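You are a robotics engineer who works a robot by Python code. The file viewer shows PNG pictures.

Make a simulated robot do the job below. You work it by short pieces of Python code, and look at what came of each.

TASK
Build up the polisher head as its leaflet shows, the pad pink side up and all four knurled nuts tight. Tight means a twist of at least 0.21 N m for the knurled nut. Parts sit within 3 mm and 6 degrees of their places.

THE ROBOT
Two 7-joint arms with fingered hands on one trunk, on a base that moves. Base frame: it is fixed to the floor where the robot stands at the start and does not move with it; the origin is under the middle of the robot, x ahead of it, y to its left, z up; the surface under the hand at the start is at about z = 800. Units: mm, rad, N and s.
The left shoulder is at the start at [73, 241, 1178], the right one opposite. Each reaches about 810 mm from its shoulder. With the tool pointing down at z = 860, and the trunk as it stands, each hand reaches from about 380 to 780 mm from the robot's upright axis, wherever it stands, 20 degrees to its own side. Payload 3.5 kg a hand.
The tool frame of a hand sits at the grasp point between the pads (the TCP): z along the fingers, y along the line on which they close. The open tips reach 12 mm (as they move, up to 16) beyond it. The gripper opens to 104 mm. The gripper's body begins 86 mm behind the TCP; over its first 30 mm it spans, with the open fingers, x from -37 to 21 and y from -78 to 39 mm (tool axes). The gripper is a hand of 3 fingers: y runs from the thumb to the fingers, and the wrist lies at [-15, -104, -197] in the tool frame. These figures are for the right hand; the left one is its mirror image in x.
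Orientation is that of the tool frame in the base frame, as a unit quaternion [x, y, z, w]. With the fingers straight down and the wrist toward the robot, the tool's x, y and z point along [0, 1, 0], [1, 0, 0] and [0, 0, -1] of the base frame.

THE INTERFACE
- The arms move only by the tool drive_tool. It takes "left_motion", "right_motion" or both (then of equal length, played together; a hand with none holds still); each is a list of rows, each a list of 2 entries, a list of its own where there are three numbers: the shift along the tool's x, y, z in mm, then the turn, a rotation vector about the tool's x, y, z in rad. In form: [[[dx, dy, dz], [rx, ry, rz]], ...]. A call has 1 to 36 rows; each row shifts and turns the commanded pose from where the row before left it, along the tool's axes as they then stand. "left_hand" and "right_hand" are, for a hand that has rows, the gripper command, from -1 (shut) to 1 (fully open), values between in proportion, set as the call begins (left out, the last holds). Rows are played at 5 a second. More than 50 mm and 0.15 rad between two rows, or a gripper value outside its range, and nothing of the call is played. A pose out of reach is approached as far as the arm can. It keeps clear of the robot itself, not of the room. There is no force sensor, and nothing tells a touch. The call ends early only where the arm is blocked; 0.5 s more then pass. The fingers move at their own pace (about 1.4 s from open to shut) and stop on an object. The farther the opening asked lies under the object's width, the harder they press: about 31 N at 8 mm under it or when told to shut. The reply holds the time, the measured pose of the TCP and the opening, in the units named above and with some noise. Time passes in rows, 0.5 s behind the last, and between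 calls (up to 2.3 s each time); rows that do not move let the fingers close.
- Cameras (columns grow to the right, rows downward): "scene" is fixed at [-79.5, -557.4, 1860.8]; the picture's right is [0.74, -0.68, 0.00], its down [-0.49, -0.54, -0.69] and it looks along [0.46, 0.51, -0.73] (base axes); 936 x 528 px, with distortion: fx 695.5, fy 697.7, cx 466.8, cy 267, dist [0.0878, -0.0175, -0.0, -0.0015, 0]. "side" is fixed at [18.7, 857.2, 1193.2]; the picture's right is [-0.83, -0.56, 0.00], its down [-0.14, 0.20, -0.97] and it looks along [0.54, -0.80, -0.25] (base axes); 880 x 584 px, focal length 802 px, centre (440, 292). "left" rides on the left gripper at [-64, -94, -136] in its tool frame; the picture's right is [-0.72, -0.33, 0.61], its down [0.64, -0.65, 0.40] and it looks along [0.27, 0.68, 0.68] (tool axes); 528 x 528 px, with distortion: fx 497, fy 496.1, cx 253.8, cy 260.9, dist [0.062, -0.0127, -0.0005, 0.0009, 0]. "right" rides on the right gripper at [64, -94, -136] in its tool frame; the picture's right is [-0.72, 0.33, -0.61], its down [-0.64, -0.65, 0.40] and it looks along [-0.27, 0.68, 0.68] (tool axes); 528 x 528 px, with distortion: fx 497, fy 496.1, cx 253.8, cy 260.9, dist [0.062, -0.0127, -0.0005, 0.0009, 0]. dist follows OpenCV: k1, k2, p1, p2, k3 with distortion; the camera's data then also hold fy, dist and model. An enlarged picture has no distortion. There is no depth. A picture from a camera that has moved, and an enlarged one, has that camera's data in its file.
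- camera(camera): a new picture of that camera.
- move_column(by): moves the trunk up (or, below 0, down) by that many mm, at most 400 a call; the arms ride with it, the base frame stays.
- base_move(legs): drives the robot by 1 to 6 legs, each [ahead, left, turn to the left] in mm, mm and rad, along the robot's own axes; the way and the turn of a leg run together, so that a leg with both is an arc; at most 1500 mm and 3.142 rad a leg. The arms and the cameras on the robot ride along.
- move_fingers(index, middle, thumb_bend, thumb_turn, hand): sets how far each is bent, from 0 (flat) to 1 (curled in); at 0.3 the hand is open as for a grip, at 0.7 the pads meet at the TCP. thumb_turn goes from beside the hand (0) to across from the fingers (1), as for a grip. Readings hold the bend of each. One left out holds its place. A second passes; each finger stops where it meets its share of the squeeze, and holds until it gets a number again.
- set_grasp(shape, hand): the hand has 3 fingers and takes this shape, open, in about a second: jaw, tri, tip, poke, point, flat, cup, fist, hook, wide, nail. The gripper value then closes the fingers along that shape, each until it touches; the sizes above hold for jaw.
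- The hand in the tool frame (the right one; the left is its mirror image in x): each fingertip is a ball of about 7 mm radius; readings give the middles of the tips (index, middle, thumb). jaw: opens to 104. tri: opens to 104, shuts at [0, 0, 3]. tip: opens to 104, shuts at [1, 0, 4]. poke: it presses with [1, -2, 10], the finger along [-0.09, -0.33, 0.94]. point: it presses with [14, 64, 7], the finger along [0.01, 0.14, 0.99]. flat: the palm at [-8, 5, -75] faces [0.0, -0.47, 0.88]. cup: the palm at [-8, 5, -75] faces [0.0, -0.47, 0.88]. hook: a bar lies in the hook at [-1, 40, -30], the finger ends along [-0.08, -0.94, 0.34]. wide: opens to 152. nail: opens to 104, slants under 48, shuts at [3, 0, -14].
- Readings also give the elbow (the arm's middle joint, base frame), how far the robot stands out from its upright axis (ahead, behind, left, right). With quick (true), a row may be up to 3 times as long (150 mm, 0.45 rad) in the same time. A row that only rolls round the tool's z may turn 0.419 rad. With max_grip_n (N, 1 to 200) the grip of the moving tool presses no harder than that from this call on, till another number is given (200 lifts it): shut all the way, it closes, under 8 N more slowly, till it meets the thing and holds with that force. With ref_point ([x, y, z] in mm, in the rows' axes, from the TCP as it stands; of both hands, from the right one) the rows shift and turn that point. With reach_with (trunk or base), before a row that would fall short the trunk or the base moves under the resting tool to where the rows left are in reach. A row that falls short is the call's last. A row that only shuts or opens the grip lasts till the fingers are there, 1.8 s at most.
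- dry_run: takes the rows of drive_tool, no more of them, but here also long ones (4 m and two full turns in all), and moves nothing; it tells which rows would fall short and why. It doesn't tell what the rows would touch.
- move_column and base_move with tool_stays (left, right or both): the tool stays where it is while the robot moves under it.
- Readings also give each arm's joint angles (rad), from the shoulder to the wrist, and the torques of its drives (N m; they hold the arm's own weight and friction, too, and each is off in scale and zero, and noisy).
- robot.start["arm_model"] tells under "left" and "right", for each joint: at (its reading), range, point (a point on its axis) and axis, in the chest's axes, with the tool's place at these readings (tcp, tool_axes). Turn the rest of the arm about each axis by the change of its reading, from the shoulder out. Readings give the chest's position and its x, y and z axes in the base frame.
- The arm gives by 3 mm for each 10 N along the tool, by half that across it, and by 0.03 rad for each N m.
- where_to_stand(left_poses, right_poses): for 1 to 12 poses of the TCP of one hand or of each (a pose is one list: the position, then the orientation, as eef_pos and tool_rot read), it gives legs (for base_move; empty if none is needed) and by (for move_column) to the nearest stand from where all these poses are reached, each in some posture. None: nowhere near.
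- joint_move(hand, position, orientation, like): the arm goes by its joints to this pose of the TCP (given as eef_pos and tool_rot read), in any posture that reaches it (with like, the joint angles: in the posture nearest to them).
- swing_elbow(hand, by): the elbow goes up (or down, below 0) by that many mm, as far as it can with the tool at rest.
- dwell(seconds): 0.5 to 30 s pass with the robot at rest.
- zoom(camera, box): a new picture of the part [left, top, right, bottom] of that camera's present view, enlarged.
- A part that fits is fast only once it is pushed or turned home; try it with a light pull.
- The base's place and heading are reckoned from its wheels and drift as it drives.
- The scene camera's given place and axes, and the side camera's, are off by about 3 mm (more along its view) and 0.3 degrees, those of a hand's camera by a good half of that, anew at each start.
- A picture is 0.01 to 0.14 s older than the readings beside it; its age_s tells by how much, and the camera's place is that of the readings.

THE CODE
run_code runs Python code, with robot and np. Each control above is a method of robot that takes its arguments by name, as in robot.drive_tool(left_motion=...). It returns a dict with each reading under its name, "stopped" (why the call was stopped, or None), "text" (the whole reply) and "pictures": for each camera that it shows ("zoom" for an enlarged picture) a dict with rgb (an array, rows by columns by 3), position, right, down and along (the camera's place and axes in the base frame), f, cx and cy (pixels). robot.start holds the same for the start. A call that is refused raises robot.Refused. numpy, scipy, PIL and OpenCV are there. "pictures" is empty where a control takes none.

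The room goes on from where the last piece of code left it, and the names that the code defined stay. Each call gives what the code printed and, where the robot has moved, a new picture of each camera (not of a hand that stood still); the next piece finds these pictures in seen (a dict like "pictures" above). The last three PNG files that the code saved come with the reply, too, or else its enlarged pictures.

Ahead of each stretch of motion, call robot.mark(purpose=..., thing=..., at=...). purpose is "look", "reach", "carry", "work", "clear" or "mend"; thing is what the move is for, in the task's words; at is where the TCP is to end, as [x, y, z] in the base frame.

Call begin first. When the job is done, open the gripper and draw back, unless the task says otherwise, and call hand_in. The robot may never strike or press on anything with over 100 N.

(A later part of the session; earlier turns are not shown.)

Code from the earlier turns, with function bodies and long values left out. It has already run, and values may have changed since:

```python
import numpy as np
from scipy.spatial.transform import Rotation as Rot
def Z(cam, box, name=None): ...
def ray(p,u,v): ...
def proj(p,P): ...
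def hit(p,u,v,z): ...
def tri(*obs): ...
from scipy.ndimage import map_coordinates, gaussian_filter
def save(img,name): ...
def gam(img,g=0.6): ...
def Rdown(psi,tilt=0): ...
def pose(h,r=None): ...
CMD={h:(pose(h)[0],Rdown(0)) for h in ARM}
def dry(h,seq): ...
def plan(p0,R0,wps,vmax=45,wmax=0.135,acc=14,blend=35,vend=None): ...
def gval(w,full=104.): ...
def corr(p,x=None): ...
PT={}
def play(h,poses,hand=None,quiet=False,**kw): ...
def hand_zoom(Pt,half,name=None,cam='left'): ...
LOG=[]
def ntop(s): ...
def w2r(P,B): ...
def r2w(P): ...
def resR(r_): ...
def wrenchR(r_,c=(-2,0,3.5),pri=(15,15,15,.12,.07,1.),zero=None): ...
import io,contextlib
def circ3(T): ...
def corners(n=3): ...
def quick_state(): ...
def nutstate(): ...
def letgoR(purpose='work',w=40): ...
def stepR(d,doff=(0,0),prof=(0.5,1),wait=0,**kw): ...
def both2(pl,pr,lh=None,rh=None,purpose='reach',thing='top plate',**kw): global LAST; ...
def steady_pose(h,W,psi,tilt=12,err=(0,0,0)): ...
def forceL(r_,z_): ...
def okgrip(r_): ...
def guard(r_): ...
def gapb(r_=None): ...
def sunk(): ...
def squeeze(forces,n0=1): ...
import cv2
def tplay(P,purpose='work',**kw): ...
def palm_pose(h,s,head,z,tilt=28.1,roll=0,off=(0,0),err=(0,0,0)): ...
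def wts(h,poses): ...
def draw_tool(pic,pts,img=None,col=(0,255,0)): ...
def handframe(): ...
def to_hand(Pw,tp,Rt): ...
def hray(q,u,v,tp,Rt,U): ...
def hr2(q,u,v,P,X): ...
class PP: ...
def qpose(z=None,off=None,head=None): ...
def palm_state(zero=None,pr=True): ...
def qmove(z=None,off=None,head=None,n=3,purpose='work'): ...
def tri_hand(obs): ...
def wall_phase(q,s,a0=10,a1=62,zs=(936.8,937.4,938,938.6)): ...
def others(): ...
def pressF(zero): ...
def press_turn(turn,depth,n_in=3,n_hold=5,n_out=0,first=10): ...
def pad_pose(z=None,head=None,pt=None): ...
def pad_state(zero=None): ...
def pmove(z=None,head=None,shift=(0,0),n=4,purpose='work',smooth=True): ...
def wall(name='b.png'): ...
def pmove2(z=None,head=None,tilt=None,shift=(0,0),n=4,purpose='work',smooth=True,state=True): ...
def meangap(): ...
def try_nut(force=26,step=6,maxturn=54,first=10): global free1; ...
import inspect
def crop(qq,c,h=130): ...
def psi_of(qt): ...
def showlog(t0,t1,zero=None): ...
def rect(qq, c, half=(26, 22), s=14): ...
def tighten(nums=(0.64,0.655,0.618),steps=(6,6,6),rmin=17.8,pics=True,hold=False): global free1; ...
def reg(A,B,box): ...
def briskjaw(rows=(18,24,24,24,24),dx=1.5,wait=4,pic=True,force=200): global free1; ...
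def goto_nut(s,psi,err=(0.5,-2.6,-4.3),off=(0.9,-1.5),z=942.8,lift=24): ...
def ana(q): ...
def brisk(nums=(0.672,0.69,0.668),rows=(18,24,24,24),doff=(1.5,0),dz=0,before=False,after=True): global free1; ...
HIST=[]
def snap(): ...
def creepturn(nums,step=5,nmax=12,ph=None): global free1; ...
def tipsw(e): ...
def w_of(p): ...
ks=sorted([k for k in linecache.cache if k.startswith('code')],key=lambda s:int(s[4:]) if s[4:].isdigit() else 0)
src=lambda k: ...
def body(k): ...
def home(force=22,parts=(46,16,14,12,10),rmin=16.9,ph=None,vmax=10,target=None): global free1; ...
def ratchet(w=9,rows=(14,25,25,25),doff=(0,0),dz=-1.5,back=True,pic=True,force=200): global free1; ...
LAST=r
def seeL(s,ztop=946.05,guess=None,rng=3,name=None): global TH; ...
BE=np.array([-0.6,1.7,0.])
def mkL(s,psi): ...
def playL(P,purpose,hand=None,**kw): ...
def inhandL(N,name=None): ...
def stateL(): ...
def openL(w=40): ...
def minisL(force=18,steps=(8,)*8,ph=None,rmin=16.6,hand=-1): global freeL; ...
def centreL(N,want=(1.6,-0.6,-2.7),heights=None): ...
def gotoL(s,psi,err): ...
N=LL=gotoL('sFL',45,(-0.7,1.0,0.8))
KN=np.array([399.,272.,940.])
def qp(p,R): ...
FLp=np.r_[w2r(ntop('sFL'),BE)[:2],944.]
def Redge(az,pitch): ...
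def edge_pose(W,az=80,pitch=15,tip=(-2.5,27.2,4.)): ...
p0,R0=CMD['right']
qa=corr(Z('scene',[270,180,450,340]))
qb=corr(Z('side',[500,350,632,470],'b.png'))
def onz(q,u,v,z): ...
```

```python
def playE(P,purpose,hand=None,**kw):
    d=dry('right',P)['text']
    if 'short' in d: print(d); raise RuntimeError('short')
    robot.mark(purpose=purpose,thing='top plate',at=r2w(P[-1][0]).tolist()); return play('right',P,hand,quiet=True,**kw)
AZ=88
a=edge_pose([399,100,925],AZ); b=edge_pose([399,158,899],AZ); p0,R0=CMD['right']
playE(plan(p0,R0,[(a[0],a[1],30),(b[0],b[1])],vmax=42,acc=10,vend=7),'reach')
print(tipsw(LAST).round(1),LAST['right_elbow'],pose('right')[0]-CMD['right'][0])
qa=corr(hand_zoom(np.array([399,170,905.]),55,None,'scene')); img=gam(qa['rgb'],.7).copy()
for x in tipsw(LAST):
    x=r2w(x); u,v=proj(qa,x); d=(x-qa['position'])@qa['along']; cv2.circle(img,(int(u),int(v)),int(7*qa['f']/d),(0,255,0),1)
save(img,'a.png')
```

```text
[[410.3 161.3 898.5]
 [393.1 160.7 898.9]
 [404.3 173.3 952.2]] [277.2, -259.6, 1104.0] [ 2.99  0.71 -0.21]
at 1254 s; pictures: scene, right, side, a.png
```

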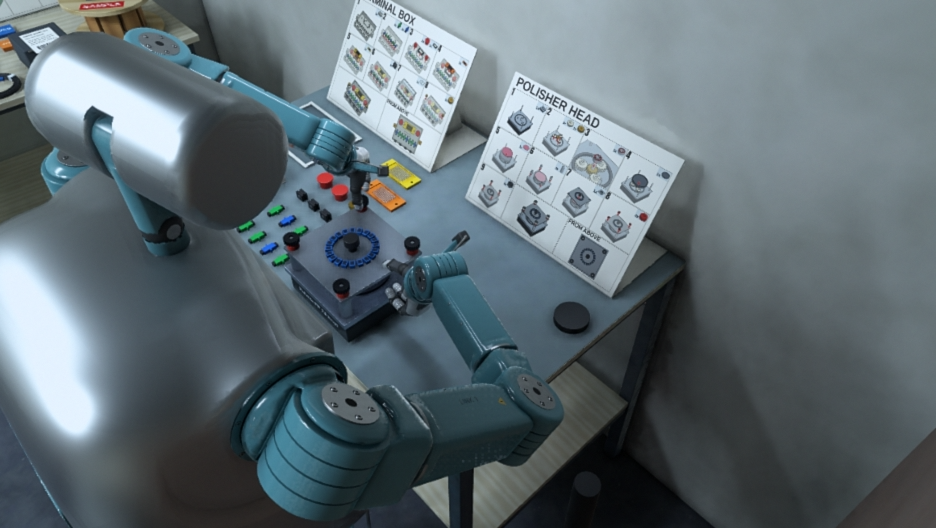

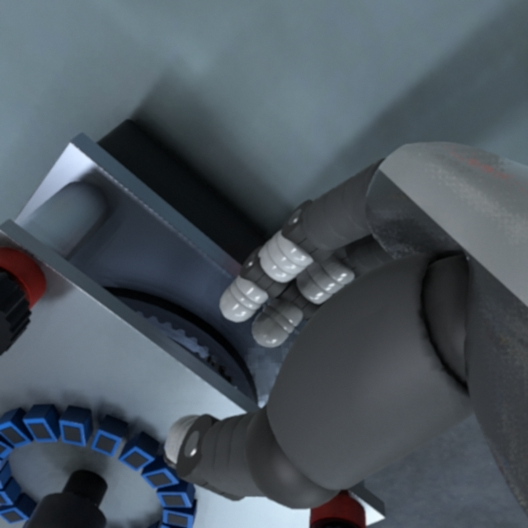

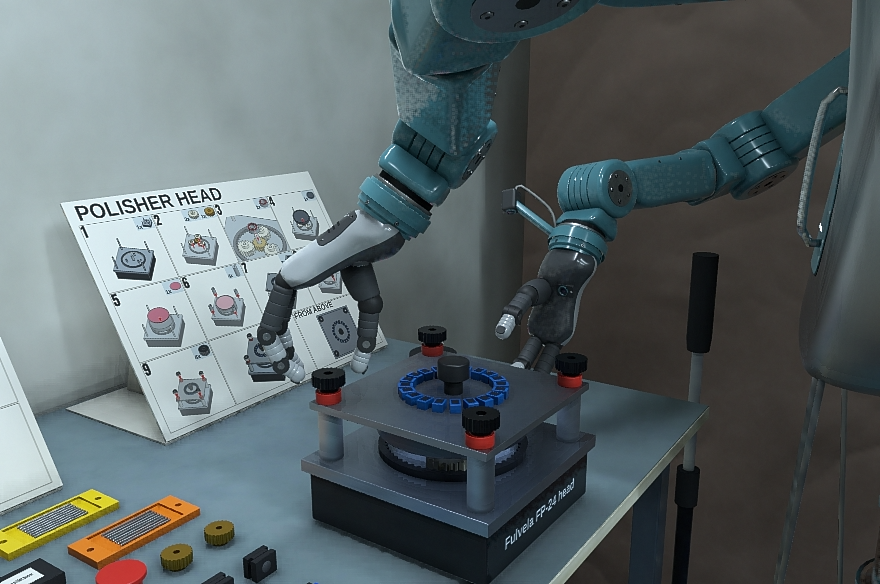

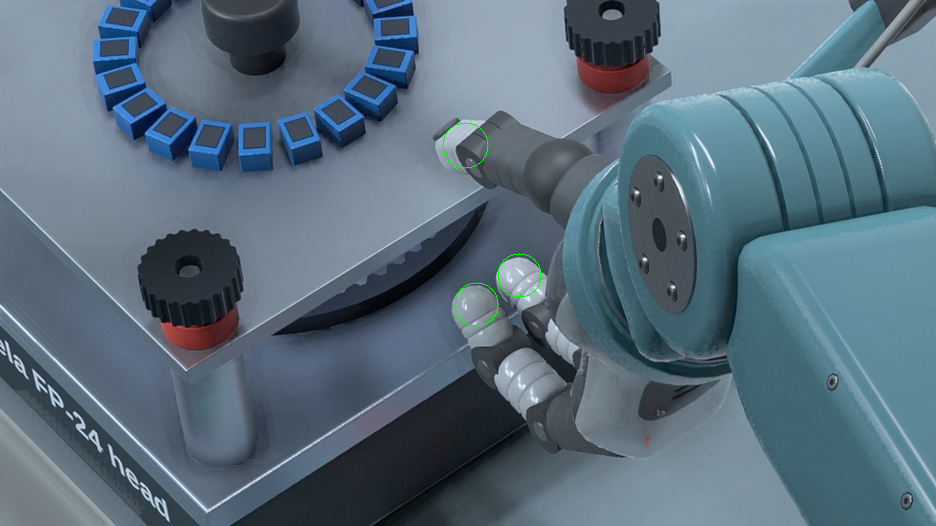

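```python
BOXN=[505,349,652,446.5]
def pic_corner(): return corr(Z('side',BOXN))
def regpx(A,B,P3,hw=26,hh=22):
    u,v=np.round(proj(A,np.array(P3,float))).astype(int); H,W=A['rgb'].shape[:2]; sl=np.s_[max(v-hh,0):min(v+hh,H),max(u-hw,0):min(u+hw,W)]
    f=lambda q:(lambda x:(gaussian_filter(x,1.0)-gaussian_filter(x,7)))(np.log(q['rgb'].astype('f4')+8).mean(2))[sl]
    Wm=np.eye(2,3,dtype='f4')
    try: cc,Wm=cv2.findTransformECC(f(A),f(B),Wm,cv2.MOTION_TRANSLATION,(3,100,1e-6),None,1)
    except Exception: return (np.nan,np.nan)
    k=((np.array(P3)-A['position'])@A['along'])/A['f']; return (round(float(Wm[0,2]*k),3),round(float(-Wm[1,2]*k/0.94),3))
def lifts(A,B): return {'plate':regpx(A,B,[304.8,180,916.5]),'flange':regpx(A,B,[298.7,172.5,863]),'nut':regpx(A,B,[317.8,193.2,946],34,16)}
def forceR():
    with contextlib.redirect_stdout(io.StringIO()): w=wrenchR(LAST,c=(-2.5,22,4),zero=resR(freeE),pri=(15,15,15,.05,.05,.05))
    return (CMD['right'][1]@w[:3]).round(1)
EX=399; EZ=901.
playE([edge_pose([EX,y,z],AZ) for y,z in ((164,899),(174,899),(183,899.5),(187,900),(188,EZ))],'reach'); freeE=LAST; C0=pic_corner(); print(tipsw(LAST).round(1).tolist())
for z in (906,909,911.5):
    playE([edge_pose([EX,188,(EZ+z)/2],AZ),edge_pose([EX,188,z],AZ)],'work'); EZ=z; F_=forceR(); C1=pic_corner(); L_=lifts(C0,C1); print(z,tipsw(LAST)[:2,2].round(1),'F',F_,L_)
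    if L_['flange'][1]>0.1 or F_[2]>13: break
save(gam(C1['rgb'],.7),'a.png')
```

```text
[[410.6, 190.3, 901.3], [393.4, 189.7, 901.7], [404.6, 202.3, 955.0]]
906 [904.7 905.1] F [-0.8 -3.7  3.4] {'plate': (-0.01, 0.006), 'flange': (-0.006, 0.005), 'nut': (0.001, -0.0)}
909 [907.9 907.3] F [-0.5 -2.9  4.3] {'plate': (-0.005, -0.109), 'flange': (-0.005, -0.003), 'nut': (-0.016, -0.084)}
911.5 [908.3 908.4] F [-0.8 -2.7  5.4] {'plate': (0.015, -0.118), 'flange': (-0.009, -0.003), 'nut': (-0.019, -0.083)}
at 1259 s; pictures: scene, right, side, a.png
```

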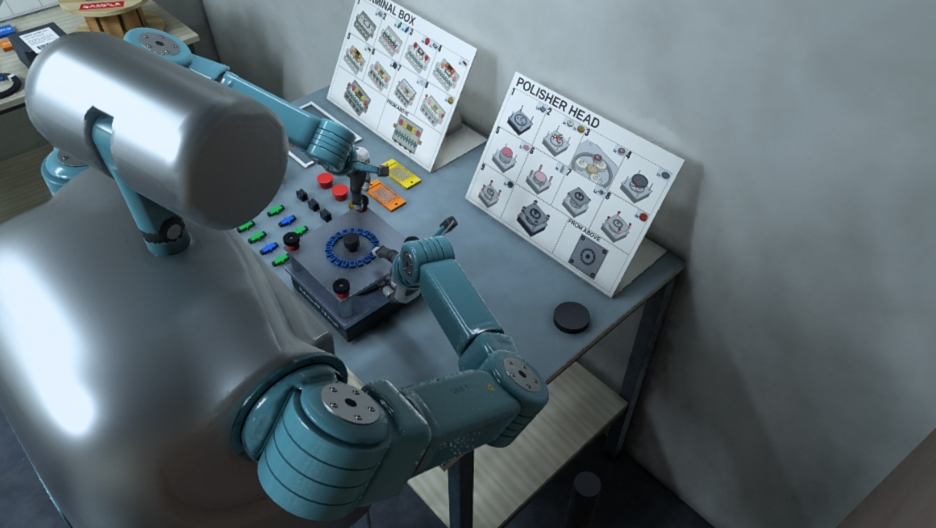

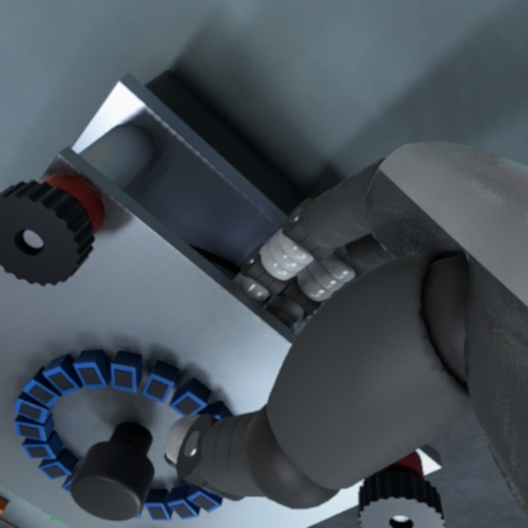

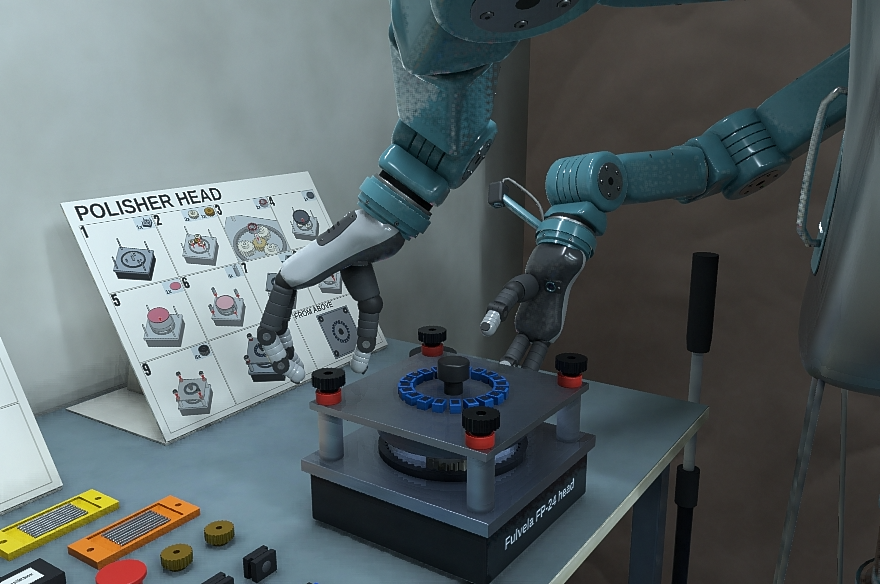

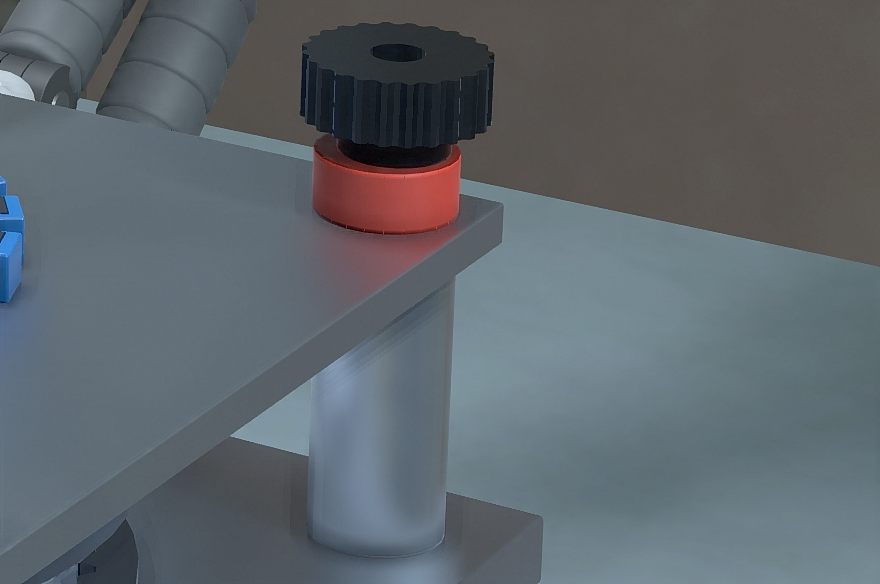

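```python
import inspect
from PIL import Image
for c in ['scene','side','left']:
    r=robot.camera(camera=c); Image.fromarray(r['pictures'][c]['rgb']).save(f'/tmp/now_{c}.png')
print(r['text'][:3000])
print(vars(N)); print(forceR())
print(robot.start['text'][:3000] if 'text' in robot.start else robot.start.keys())
```

```text
taken
{'name': 'sFL', 'S': array([479.22, 351.47, 943.36]), 'Sr': array([478.7 , 353.21]), 'psi': 45, 'off': array([ 2. , -0.6]), 'err': {45: array([-0.7,  1. ,  0.8])}, 'turned': 0, 'z': 943.6}
[-0.8 -2.7  5.4]
clock: 0.0
left_eef_pos: [419.9, 333.6, 1150.0]
left_tool_rot: [0.707, 0.707, -0.001, 0.0]
left_gripper_width: 103.9
left_shape: jaw
left_bend: [0.3, 0.3, 0.3, 0.97]
left_fingertips: [[-6.2, 58.0, 2.6], [10.6, 58.6, 3.8], [-0.1, -59.3, 2.6]]
left_joint angles: [1.26, 1.108, -0.295, 2.199, 1.344, -1.976, 0.756]
left_joint torques: [8.39, 2.68, 1.91, -0.82, -0.34, 0.54, 0.1]
left_elbow: [214.8, 507.3, 1139.7]
right_eef_pos: [506.7, -52.0, 1071.9]
right_tool_rot: [0.707, 0.707, 0.0, 0.0]
right_gripper_width: 103.4
right_shape: jaw
right_bend: [0.3, 0.3, 0.3, 0.97]
right_fingertips: [[6.4, 58.0, 2.2], [-10.5, 59.2, 3.8], [0.6, -59.2, 2.1]]
right_joint angles: [1.452, 0.271, -0.953, 1.911, 0.756, -2.011, 1.161]
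right_joint torques: [10.13, 0.22, 6.76, 2.48, -0.81, 0.36, 0.01]
right_elbow: [364.4, -301.3, 1116.6]
trunk travel left (down, up): [-275.0, 479.0]
robot x, y, heading: [-0.9, 0.7, 0.003]
stands out: [582.0, 240.0, 584.0, 365.0]
chest position: [53.6, 0.1, 1182.3]
chest axes: [[0.989, 0.0, -0.1482], [0.0, 1.0, 0.0], [0.1482, 0.0, 0.989]]
at 1259 s; pictures: now_scene.png, now_side.png, now_left.png
```

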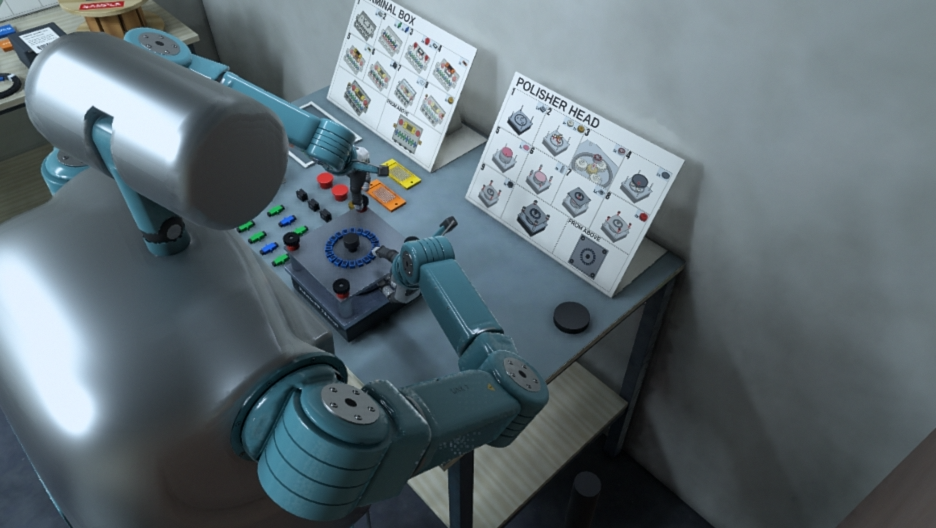

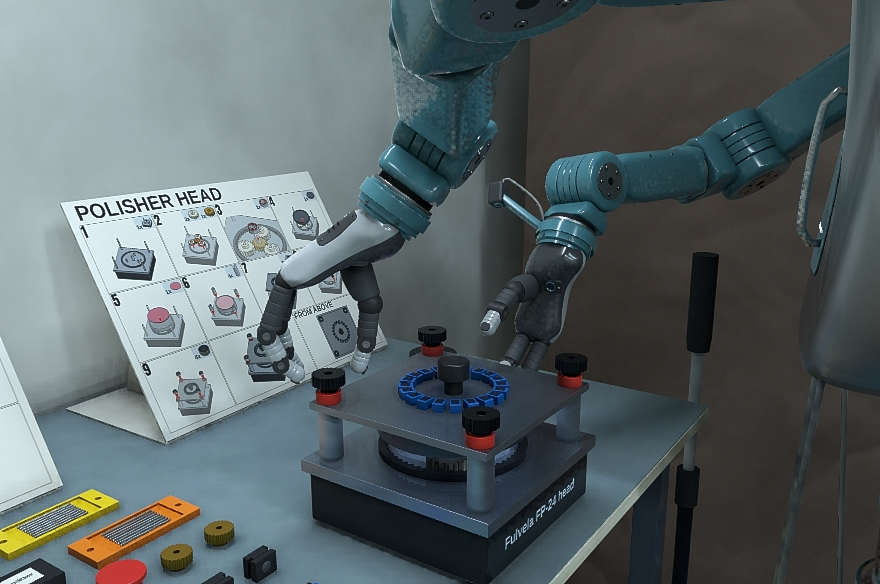

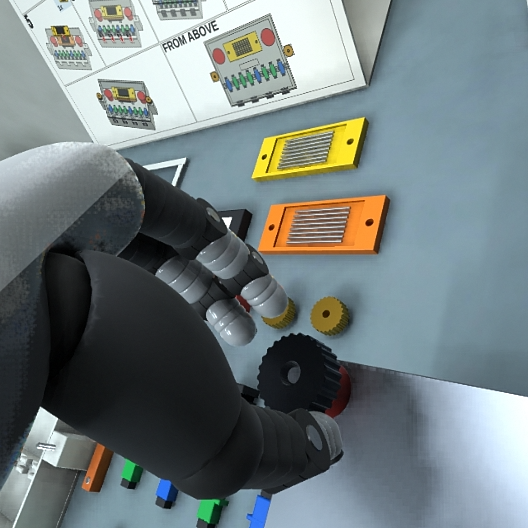

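```python
ih=centreL(N,want=(1.8,-0.5,-2.7)); print(ih)
q0=snap(); print(ana(q0)); print(forceR()); print(lifts(C0,pic_corner()))
```

```text
seen off [-0.43 -0.09] res 0.04 in hand [ 0.98 -0.63  9.97] tcp err [-1.29 -0.06  0.22]
   in hand (blended) [ 1.35 -0.08 10.83]
   err [-1.53  1.09  1.08]
seen off [ 0.28 -0.43] res 0.04 in hand [ 1.87 -1.36 -3.69] tcp err [-0.07 -0.53  0.09]
   in hand (blended) [ 2.29 -0.75 -2.74]
[ 2.29 -0.75 -2.74]
(np.float64(-0.057), 8.4, np.float64(0.14))
[-1.1 -2.5  5.4]
{'plate': (0.041, -0.12), 'flange': (0.002, -0.001), 'nut': (-0.009, -0.083)}
at 1260 s; pictures: scene, left, side, 4724_zoom.png, 4725_zoom.png, 4726_zoom.png
```

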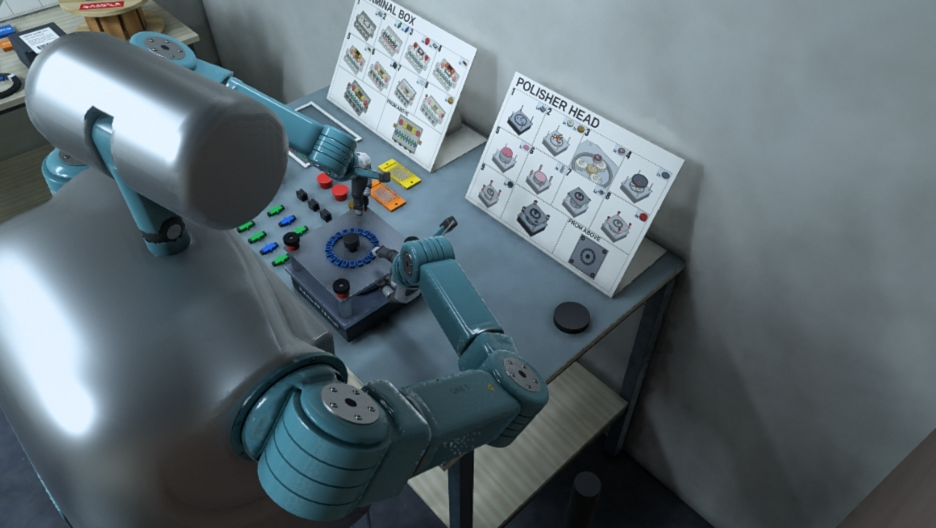

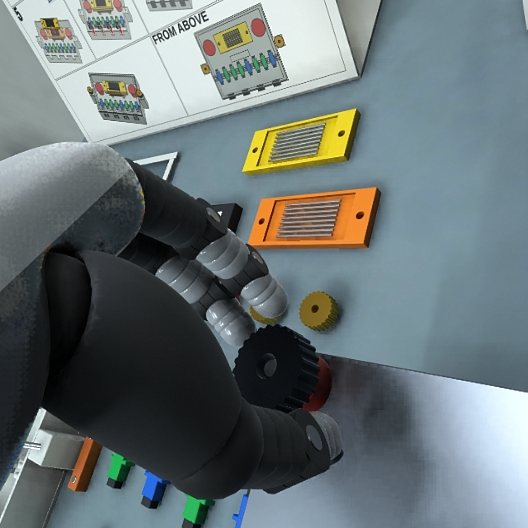

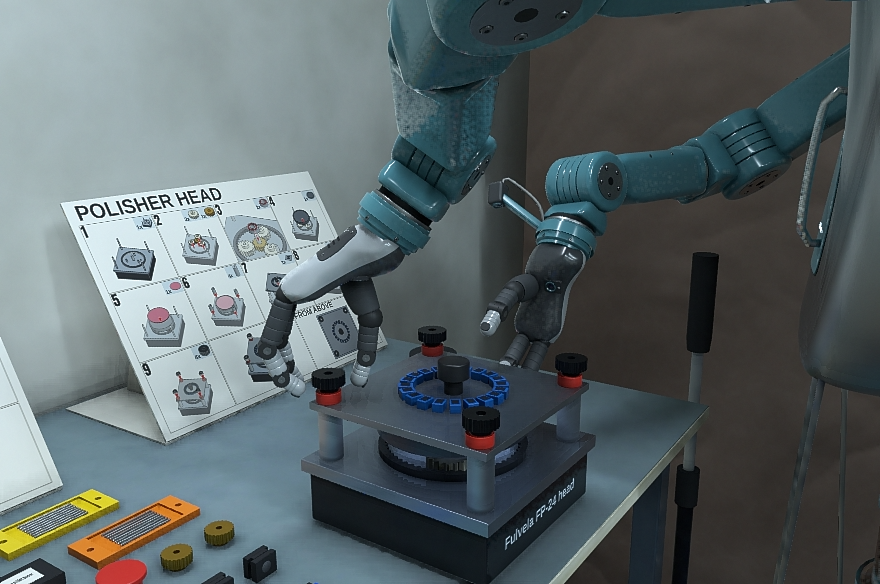

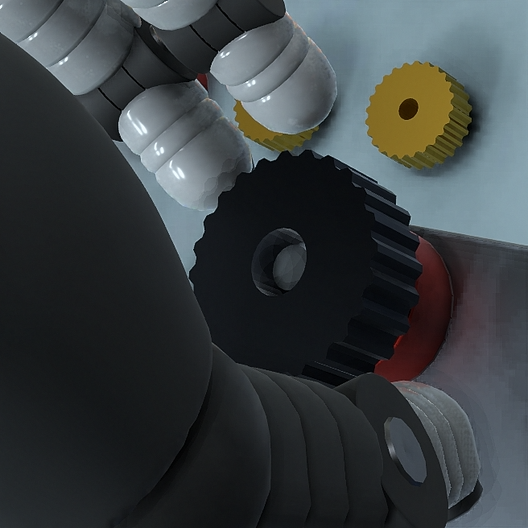

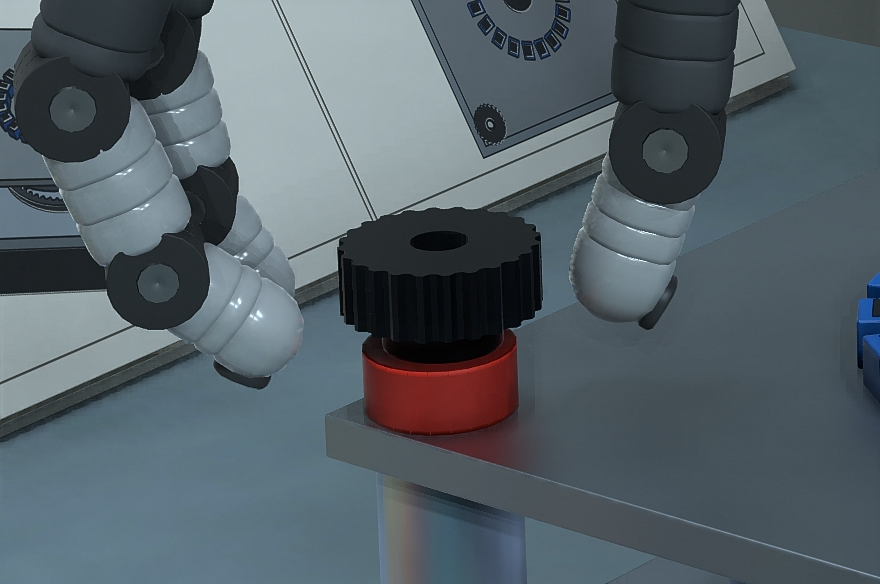

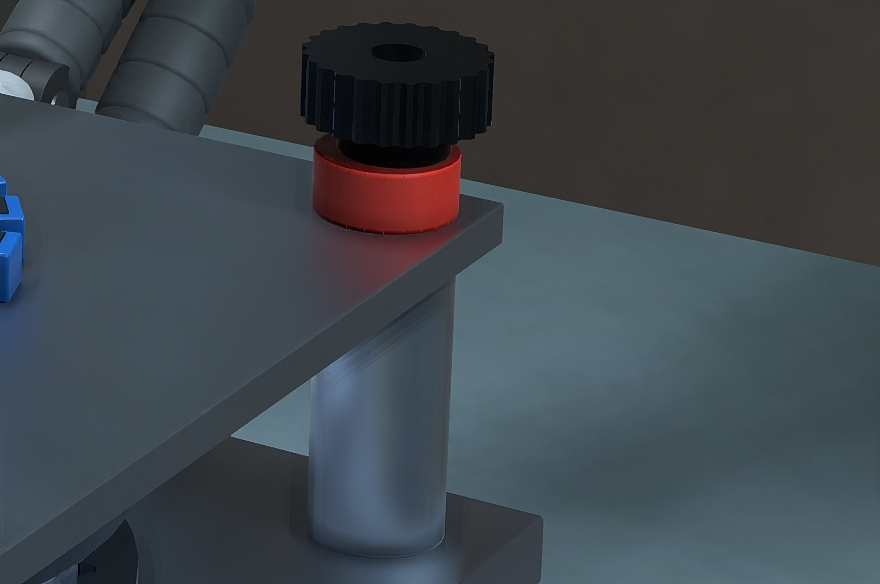

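```python
S_=minisL(force=18,steps=(6,6,6),ph=8.4,rmin=16.6,hand=gval(17))
print(forceR()); print(lifts(C0,pic_corner()))
```

```text
1262.1 psi 45 [[-5.6, 9.7, 2.1], [11.2, 13.5, 3.9], [-1.5, -8.1, -0.2]] w 17.1 | F [ 0.  1. 20.] Mz -0.00 [4.8 2.7] 12.5
   grip gave
released (-0.063, 8.4, 0.14)
[-0.7 -1.8  5. ]
{'plate': (0.066, -0.121), 'flange': (0.004, -0.002), 'nut': (-0.008, -0.085)}
at 1263 s; pictures: scene, side, 4732_zoom.png, 4733_zoom.png
```

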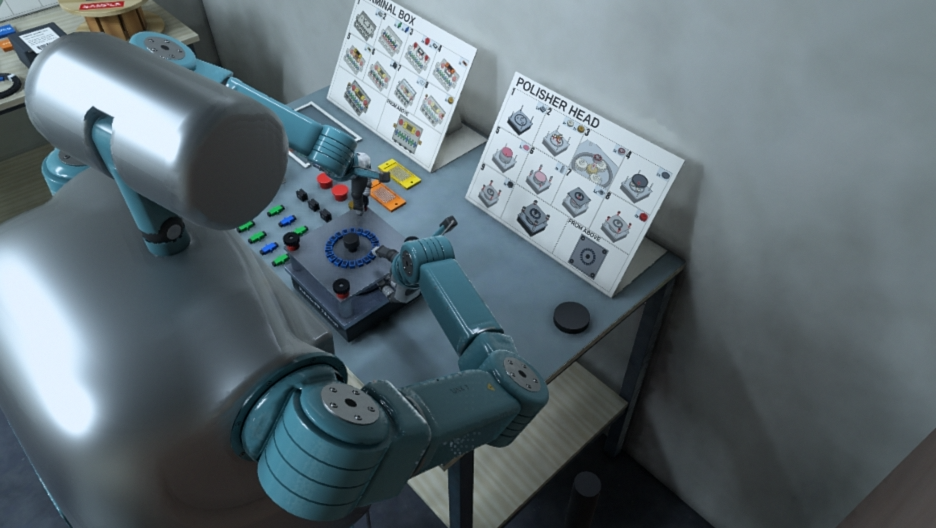

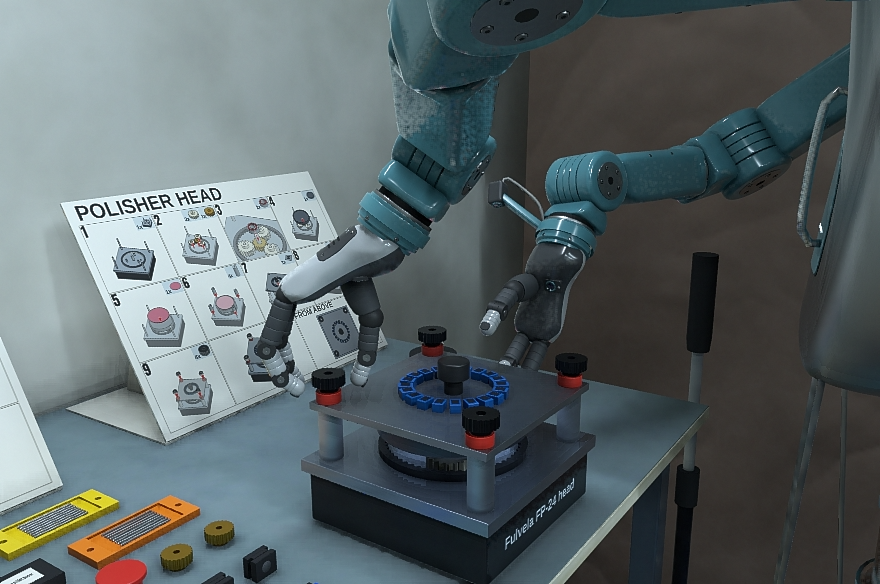

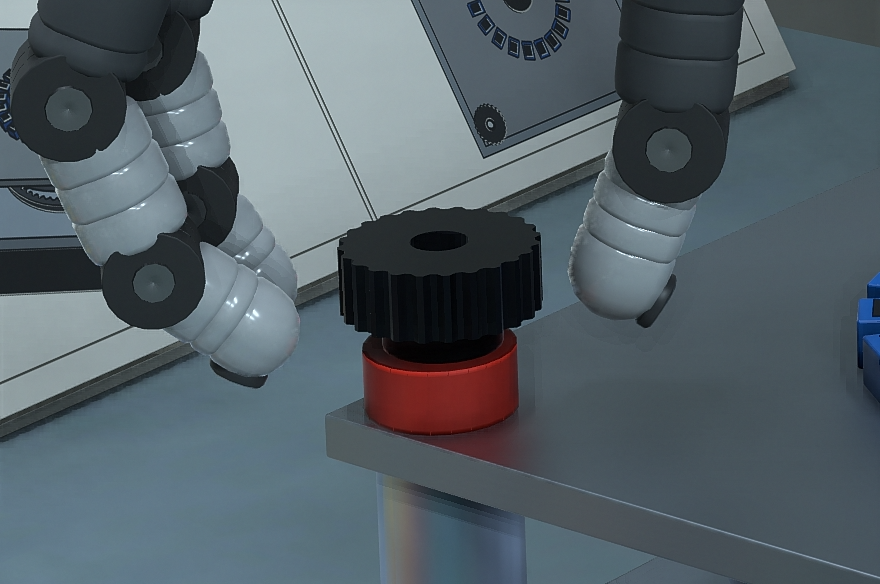

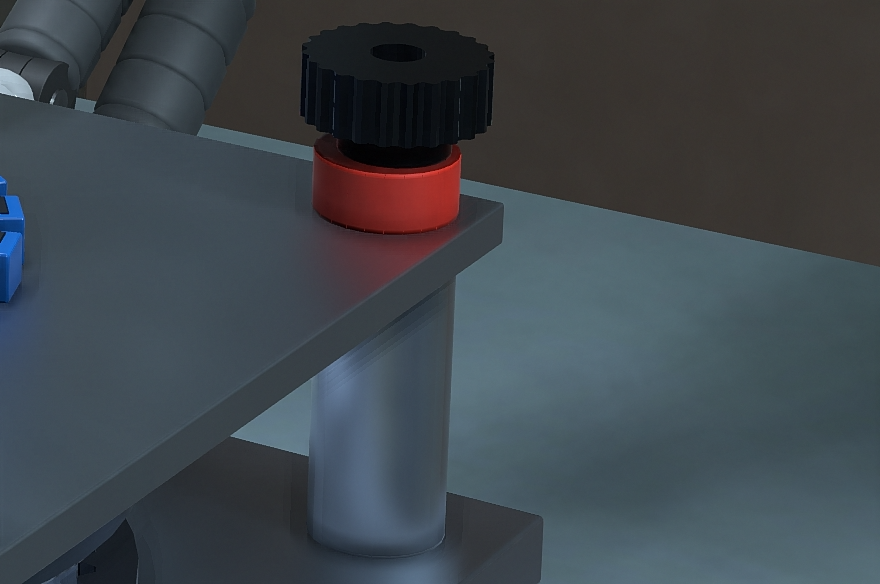

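```python
rows=[]
for e in LOG:
    if 'cmd' not in e or 'left_eef_pos' not in e: continue
    p,R=e['cmd']
    h='left' if np.linalg.norm(np.array(e['left_eef_pos'])-p)<np.linalg.norm(np.array(e['right_eef_pos'])-p) else 'right'
    P=np.array(e[h+'_eef_pos']); w=e[h+'_gripper_width']
    d={s:np.linalg.norm(P[:2]-PT[s][:2]) for s in PT if s in('sFR','sFL','sNL','sNR')}; s=min(d,key=d.get)
    if P[2]>965 or w>33 or P[2]<930: continue
    ps=np.degrees(np.arctan2(R[1,1],R[0,1])); T=np.array(e[h+'_fingertips']); c_,r_=circ3(T)
    hd=e['hand']; hd=round(hd,2) if isinstance(hd,float) else hd
    rows.append(f"{e['clock']:.0f} {h[0]} {s if d[s]<15 else '?'} ps{ps:.0f} z{p[2]:.1f} dz{P[2]-p[2]:+.1f} w{w:.1f} r{r_} tz{T[2,2]:.1f} {hd if hd is not None else ''}")
print(len(rows)); print(LOG[0]['clock'])
print('\n'.join(rows[:260]))
```

```text
149
324.7
331 l sFR ps-165 z944.7 dz+1.5 w20.4 r18.6 tz2.6 -1
343 l sFR ps-165 z943.8 dz+1.4 w22.1 r18.4 tz2.7 -1
351 l sFR ps-5 z943.7 dz-0.2 w17.5 r18.1 tz3.0 -1
353 l sFR ps-29 z943.8 dz+0.6 w17.1 r18.0 tz3.0 -1
354 l sFR ps-43 z943.8 dz+1.3 w17.0 r18.1 tz2.5 -1
355 l sFR ps-55 z943.8 dz+0.1 w17.1 r17.9 tz2.5 -1
357 l sFR ps-80 z943.7 dz-0.3 w17.1 r17.8 tz2.5 -1
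358 l sFR ps-108 z943.9 dz+0.7 w17.1 r18.1 tz2.6 -1
360 l sFR ps-120 z943.9 dz+0.6 w17.3 r18.1 tz2.6 -1
361 l sFR ps-145 z943.8 dz-0.0 w17.3 r18.1 tz2.6 -1
363 l sFR ps-180 z943.8 dz-0.6 w17.0 r19.0 tz2.5 -1
371 l sFR ps12 z943.4 dz+1.5 w18.1 r18.2 tz2.3 -1
373 l sFR ps0 z943.4 dz+0.3 w17.3 r17.9 tz2.7 -1
374 l sFR ps-12 z943.3 dz-0.7 w16.6 r19.6 tz0.7 -1
384 l sFL ps8 z961.5 dz-0.9 w18.2 r18.2 tz3.2 
385 l sFL ps8 z958.8 dz+0.2 w19.0 r18.5 tz3.6 
387 l sFL ps8 z946.8 dz+0.8 w19.0 r18.4 tz2.2 
391 l sFL ps-160 z945.8 dz+1.1 w17.5 r17.9 tz2.9 
402 l sFL ps-165 z945.6 dz+0.2 w20.7 r19.0 tz3.2 -1
414 l sFL ps-165 z944.7 dz+0.1 w19.9 r18.4 tz2.5 -1
425 l sFL ps-165 z943.6 dz+0.3 w21.2 r18.6 tz3.0 -1
436 l sFL ps3 z943.3 dz-2.3 w18.2 r17.1 tz1.7 -1
438 l sFL ps-10 z943.3 dz+0.7 w7.1 r24.0 tz-5.7 -1
442 l sFL ps5 z944.7 dz-1.1 w18.3 r18.7 tz1.8 -1
443 l sFL ps-5 z944.6 dz-0.5 w13.6 r14.4 tz0.3 -1
450 l sFL ps4 z944.7 dz-2.1 w16.2 r17.5 tz2.0 -1
454 l sFL ps24 z945.0 dz-1.8 w20.7 r18.6 tz1.9 -1
454 l sFL ps18 z945.0 dz-1.8 w20.1 r18.7 tz1.8 -1
456 l sFL ps12 z945.0 dz-0.6 w19.9 r17.7 tz1.3 -1
457 l sFL ps6 z945.0 dz-0.2 w15.5 r14.8 tz1.8 -1
457 l sFL ps6 z945.0 dz-0.5 w13.1 r14.5 tz1.7 
470 l sNL ps-15 z961.3 dz-0.9 w21.5 r19.2 tz3.0 
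472 l sNL ps-15 z946.8 dz+0.6 w21.4 r19.2 tz3.0 
476 l sNL ps135 z945.6 dz+0.6 w20.8 r18.9 tz2.4 
487 l sNL ps130 z945.5 dz+1.9 w17.1 r18.7 tz2.9 -1
499 l sNL ps130 z944.4 dz-0.2 w19.8 r18.8 tz2.8 -1
510 l sNL ps-140 z943.6 dz+3.1 w16.0 r15.4 tz2.1 -1
516 l sNL ps-112 z941.1 dz+3.3 w1.5 r24.0 tz-3.9 -1
526 l sNR ps-166 z962.7 dz+0.5 w20.9 r18.5 tz3.2 
528 l sNR ps-166 z946.5 dz+3.4 w19.5 r16.3 tz2.7 
531 l sNR ps76 z946.1 dz+1.7 w19.6 r16.3 tz2.7 
552 r sNR ps-14 z945.8 dz-0.8 w20.1 r18.7 tz1.9 -1
565 r sNR ps-16 z945.5 dz-0.9 w21.3 r18.3 tz0.9 -1
578 r sNR ps-16 z944.4 dz-1.8 w17.3 r19.0 tz3.2 -1
587 r sNR ps68 z945.3 dz+0.5 w10.5 r15.3 tz2.0 -1
592 r sNR ps36 z944.7 dz+1.3 w7.7 r14.7 tz2.6 -1
596 r sNR ps52 z946.2 dz+6.3 w12.8 r9.7 tz-4.1 -0.71
600 r sNR ps52 z945.6 dz+1.5 w12.5 r15.3 tz2.6 -1
600 r sNR ps52 z945.6 dz+1.3 w13.4 r15.5 tz2.6 
602 r sNR ps40 z943.5 dz+1.4 w12.7 r15.1 tz3.2 
609 r sNR ps40 z943.5 dz+1.3 w12.9 r15.8 tz1.8 
614 r sNR ps32 z945.1 dz+0.4 w8.1 r16.9 tz4.1 -1
620 r sNR ps32 z945.1 dz-0.9 w23.3 r19.8 tz2.4 (0.63, 0.635, 0.615, None)
622 r sNR ps32 z945.1 dz-1.4 w18.3 r17.4 tz1.9 (0.65, 0.65, 0.635, None)
623 r sNR ps17 z945.0 dz-1.9 w18.1 r17.6 tz3.7 
624 r sNR ps-5 z945.0 dz-1.6 w18.3 r17.6 tz3.5 
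630 r sNR ps175 z946.0 dz-1.6 w17.4 r16.8 tz3.2 (0.655, 0.655, 0.64, None)
632 r sNR ps10 z945.6 dz-3.0 w16.0 r16.4 tz2.9 
633 r sNR ps3 z945.6 dz-0.0 w15.8 r16.5 tz4.1 
636 r sNR ps3 z945.6 dz-1.1 w25.0 r21.0 tz2.7 (0.665, 0.665, 0.55, None)
636 r sNR ps3 z945.6 dz-1.9 w26.2 r21.2 tz2.7 
646 r sNR ps13 z944.3 dz-1.2 w3.6 r10.0 tz-6.0 -1
647 r sNR ps13 z946.3 dz-1.3 w28.4 r13.1 tz-4.8 -0.27
656 r sNR ps-95 z945.1 dz-2.1 w22.4 r19.1 tz5.1 (0.69, 0.69, 0.67, None)
661 r sNR ps15 z945.2 dz-2.0 w7.7 r15.4 tz3.7 
670 r sNR ps80 z951.4 dz+7.8 w1.0 r10.1 tz3.0 
671 r sNR ps58 z949.4 dz+6.9 w6.9 r11.3 tz2.6 
672 r sNR ps58 z965.4 dz-1.2 w7.6 r12.0 tz4.3 
675 r sNR ps54 z945.2 dz-3.9 w19.6 r19.0 tz2.8 (0.648, 0.652, 0.635, None)
676 r sNR ps50 z945.2 dz-4.1 w19.5 r18.5 tz2.8 
676 r sNR ps46 z945.2 dz-3.0 w19.5 r18.7 tz2.8 
677 r sNR ps42 z945.2 dz-2.5 w19.8 r18.5 tz3.7 
679 r sNR ps42 z945.2 dz-2.8 w17.4 r17.2 tz2.9 
680 r sNR ps42 z945.2 dz-1.2 w28.0 r22.3 tz3.0 (0.56, 0.665, 0.635, None)
681 r sNR ps37 z945.2 dz-1.4 w28.3 r22.6 tz3.2 
681 r sNR ps32 z945.3 dz-2.0 w28.5 r24.1 tz2.2 
682 r sNR ps28 z945.3 dz-2.8 w29.0 r24.8 tz2.2 
684 r ? ps28 z945.3 dz-2.8 w32.2 r26.6 tz3.1 (0.56, 0.69, 0.66, None)
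688 r sNR ps45 z947.6 dz-2.8 w19.8 r18.5 tz2.9 (0.645, 0.645, 0.62, None)
689 r sNR ps42 z947.6 dz-3.2 w19.8 r18.5 tz2.5 
689 r sNR ps39 z947.6 dz-3.0 w19.7 r18.8 tz2.2 
690 r sNR ps36 z947.6 dz-3.0 w19.7 r18.8 tz2.1 
691 r sNR ps33 z947.7 dz-2.9 w19.6 r18.8 tz2.1 
691 r sNR ps30 z947.7 dz-2.0 w20.5 r19.0 tz3.2 
693 r sNR ps30 z947.7 dz-2.7 w21.4 r19.8 tz2.8 (0.66, 0.658, 0.624, None)
694 r sNR ps30 z947.7 dz-1.2 w21.2 r19.5 tz4.8 
695 r sNR ps28 z947.7 dz-1.1 w20.3 r19.3 tz3.9 
696 r sNR ps24 z947.7 dz-0.9 w21.2 r19.3 tz3.9 
696 r sNR ps22 z947.7 dz-1.1 w20.9 r19.3 tz3.9 
698 r sNR ps22 z947.7 dz-1.9 w14.9 r18.8 tz4.0 -1
698 r sNR ps18 z947.7 dz-1.8 w14.6 r19.2 tz4.0 
699 r sNR ps16 z947.7 dz-1.3 w11.9 r15.1 tz1.7 
706 r sNR ps55 z947.6 dz-1.7 w22.0 r19.6 tz3.3 -1
706 r sNR ps55 z947.6 dz-1.7 w19.0 r19.3 tz2.1 -1
707 r sNR ps55 z947.6 dz-2.1 w14.2 r17.9 tz2.8 -1
708 r sNR ps52 z947.6 dz-1.4 w13.7 r19.3 tz2.1 
715 r sNR ps55 z946.8 dz-2.5 w24.6 r23.7 tz3.5 -1
716 r sNR ps55 z946.8 dz-3.7 w21.0 r25.4 tz3.2 -1
717 r sNR ps52 z946.8 dz-2.0 w21.5 r21.5 tz2.7 
718 r sNR ps49 z946.8 dz-2.7 w20.3 r14.7 tz2.7 
725 r sNR ps62 z947.2 dz-3.2 w20.6 r18.6 tz3.6 (0.647, 0.647, 0.622, None)
726 r sNR ps22 z947.3 dz-1.2 w22.0 r20.7 tz4.1 
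733 r sFR ps50 z947.6 dz-1.6 w21.7 r20.0 tz3.5 (0.646, 0.646, 0.62, None)
764 r sFR ps50 z946.8 dz+8.0 w10.3 r14.7 tz3.0 -1
798 r sNR ps45 z945.0 dz-1.2 w17.0 r15.8 tz2.1 -1
809 r sNR ps45 z945.0 dz-1.2 w20.6 r17.7 tz2.8 -1
813 r sNR ps45 z945.0 dz-0.4 w15.5 r15.8 tz2.6 -1
819 r sNR ps45 z945.0 dz-1.8 w15.2 r15.7 tz1.6 -1
824 r sNR ps100 z945.1 dz-1.3 w11.0 r14.4 tz1.2 
848 r sNR ps70 z947.2 dz-0.5 w17.6 r16.2 tz2.1 -1
992 r sNR ps52 z946.6 dz-2.9 w18.4 r18.2 tz2.8 -1
993 r sNR ps52 z946.6 dz-2.8 w13.1 r14.9 tz2.4 -1
999 r sNR ps52 z946.6 dz-3.0 w21.6 r19.0 tz2.8 -1
1001 r sNR ps118 z946.6 dz-3.6 w19.7 r16.4 tz2.3 
1008 r sNR ps140 z946.6 dz-3.5 w18.1 r16.8 tz2.6 
1012 r sNR ps-165 z946.9 dz-3.2 w19.9 r16.5 tz2.7 
1016 r sNR ps-165 z946.9 dz-3.2 w16.4 r16.1 tz3.2 -1
1022 r sNR ps-165 z946.9 dz-2.2 w15.9 r16.4 tz2.7 -1
1034 r sNR ps12 z946.3 dz-0.8 w9.3 r34.7 tz-6.3 -1
1053 r sNR ps62 z947.1 dz+0.1 w18.4 r17.4 tz3.2 (0.655, 0.672, 0.635, None)
1054 r sNR ps56 z947.1 dz-0.3 w17.9 r16.4 tz-0.8 
1056 r sNR ps50 z947.1 dz-1.1 w17.9 r16.8 tz1.8 
1057 r sNR ps44 z947.1 dz-0.8 w15.3 r15.9 tz0.7 
1069 r sNR ps44 z947.1 dz-1.7 w20.6 r18.2 tz2.7 (0.64, 0.655, 0.618, None)
1071 r sNR ps38 z947.1 dz-2.2 w20.6 r18.5 tz3.4 
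1072 r sNR ps32 z947.1 dz-1.7 w19.8 r17.9 tz4.0 
1074 r sNR ps26 z947.1 dz-1.4 w21.2 r18.5 tz3.1 
1075 r sNR ps20 z947.1 dz-1.4 w20.9 r18.1 tz3.7 
1084 r sNR ps100 z947.1 dz-1.1 w14.4 r14.9 tz4.2 (0.672, 0.69, 0.668, None)
1086 r sNR ps10 z947.1 dz-2.1 w15.6 r16.6 tz2.5 
1098 r sNR ps-8 z947.1 dz-0.6 w0.2 r12.9 tz-11.2 -1
1117 r sFR ps80 z947.1 dz-1.4 w15.6 r15.8 tz3.2 (0.672, 0.69, 0.668, None)
1119 r sFR ps-4 z947.1 dz+9.3 w7.3 r12.9 tz4.1 
1130 r sFR ps62 z945.1 dz+2.6 w17.3 r17.6 tz5.1 (0.672, 0.688, 0.668, None)
1131 r sFR ps57 z945.1 dz+4.1 w16.4 r16.5 tz4.7 
1132 r sFR ps52 z945.1 dz+1.6 w17.0 r16.7 tz4.3 
1134 r sFR ps47 z945.1 dz-1.9 w16.1 r15.6 tz3.8 
1140 r sFR ps80 z946.1 dz-1.4 w19.7 r19.0 tz2.5 -1
1150 r sFR ps108 z946.7 dz-2.0 w16.3 r18.4 tz2.5 -1
1171 r sFR ps-5 z942.7 dz-0.6 w11.3 r14.5 tz2.7 -0.83
1179 r sFR ps-5 z942.7 dz+3.0 w11.3 r15.0 tz2.5 -0.83
1184 r sFR ps-5 z942.7 dz+0.2 w14.0 r15.2 tz0.5 -0.83
1189 r sFR ps-5 z942.7 dz+1.4 w13.7 r14.9 tz-0.5 -0.83
1196 r sFR ps-5 z945.1 dz+1.0 w19.9 r18.5 tz3.5 -0.67
1202 r sFR ps-5 z945.1 dz+4.4 w18.1 r15.9 tz1.6 -0.71
1235 l sFR ps42 z941.9 dz+3.5 w7.8 r17.2 tz4.1 -1
1240 l sFR ps41 z968.3 dz-5.3 w0.2 r11.0 tz-6.2 
1246 l sFR ps85 z940.6 dz+2.3 w18.8 r18.7 tz2.7 -0.65
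1262 l sFL ps45 z942.3 dz+12.8 w17.1 r12.5 tz-0.2 -0.67
at 1263 s; pictures: none, as the robot has not moved
```

```python
ims=[]
for h in HIST[:8]:
    S_=h[2]; it=S_.items() if isinstance(S_,dict) else enumerate(S_)
    for k,q in it:
        print(h[0],h[1],k,q.get('tag'))
def crop(q): return gam(q['rgb'],.6)[100:480,180:700]
A=[HIST[0][2]['before'] if 'before' in HIST[0][2] else list(HIST[0][2].values())[0]]
S1=HIST[1][2]; S1=list(S1.values()) if isinstance(S1,dict) else S1
L_=A+S1[:4]+[HIST[2][2]['held']]
save(np.vstack([np.hstack([crop(q) for q in L_[:3]]),np.hstack([crop(q) for q in L_[3:6]])]),'old_held.png')
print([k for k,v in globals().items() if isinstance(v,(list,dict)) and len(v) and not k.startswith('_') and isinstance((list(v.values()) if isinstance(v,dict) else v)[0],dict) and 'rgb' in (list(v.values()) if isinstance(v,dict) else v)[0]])
```

```text
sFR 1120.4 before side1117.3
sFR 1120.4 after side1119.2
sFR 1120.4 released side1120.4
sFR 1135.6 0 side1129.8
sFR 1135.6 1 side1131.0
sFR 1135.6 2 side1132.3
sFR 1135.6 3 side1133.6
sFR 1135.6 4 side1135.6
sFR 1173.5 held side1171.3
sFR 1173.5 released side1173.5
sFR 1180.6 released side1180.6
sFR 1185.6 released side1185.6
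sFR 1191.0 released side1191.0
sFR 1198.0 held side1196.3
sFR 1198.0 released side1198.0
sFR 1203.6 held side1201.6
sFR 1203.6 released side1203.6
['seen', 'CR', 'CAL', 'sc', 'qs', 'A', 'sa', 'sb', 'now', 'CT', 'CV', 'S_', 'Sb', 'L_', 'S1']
at 1263 s; pictures: old_held.png
```

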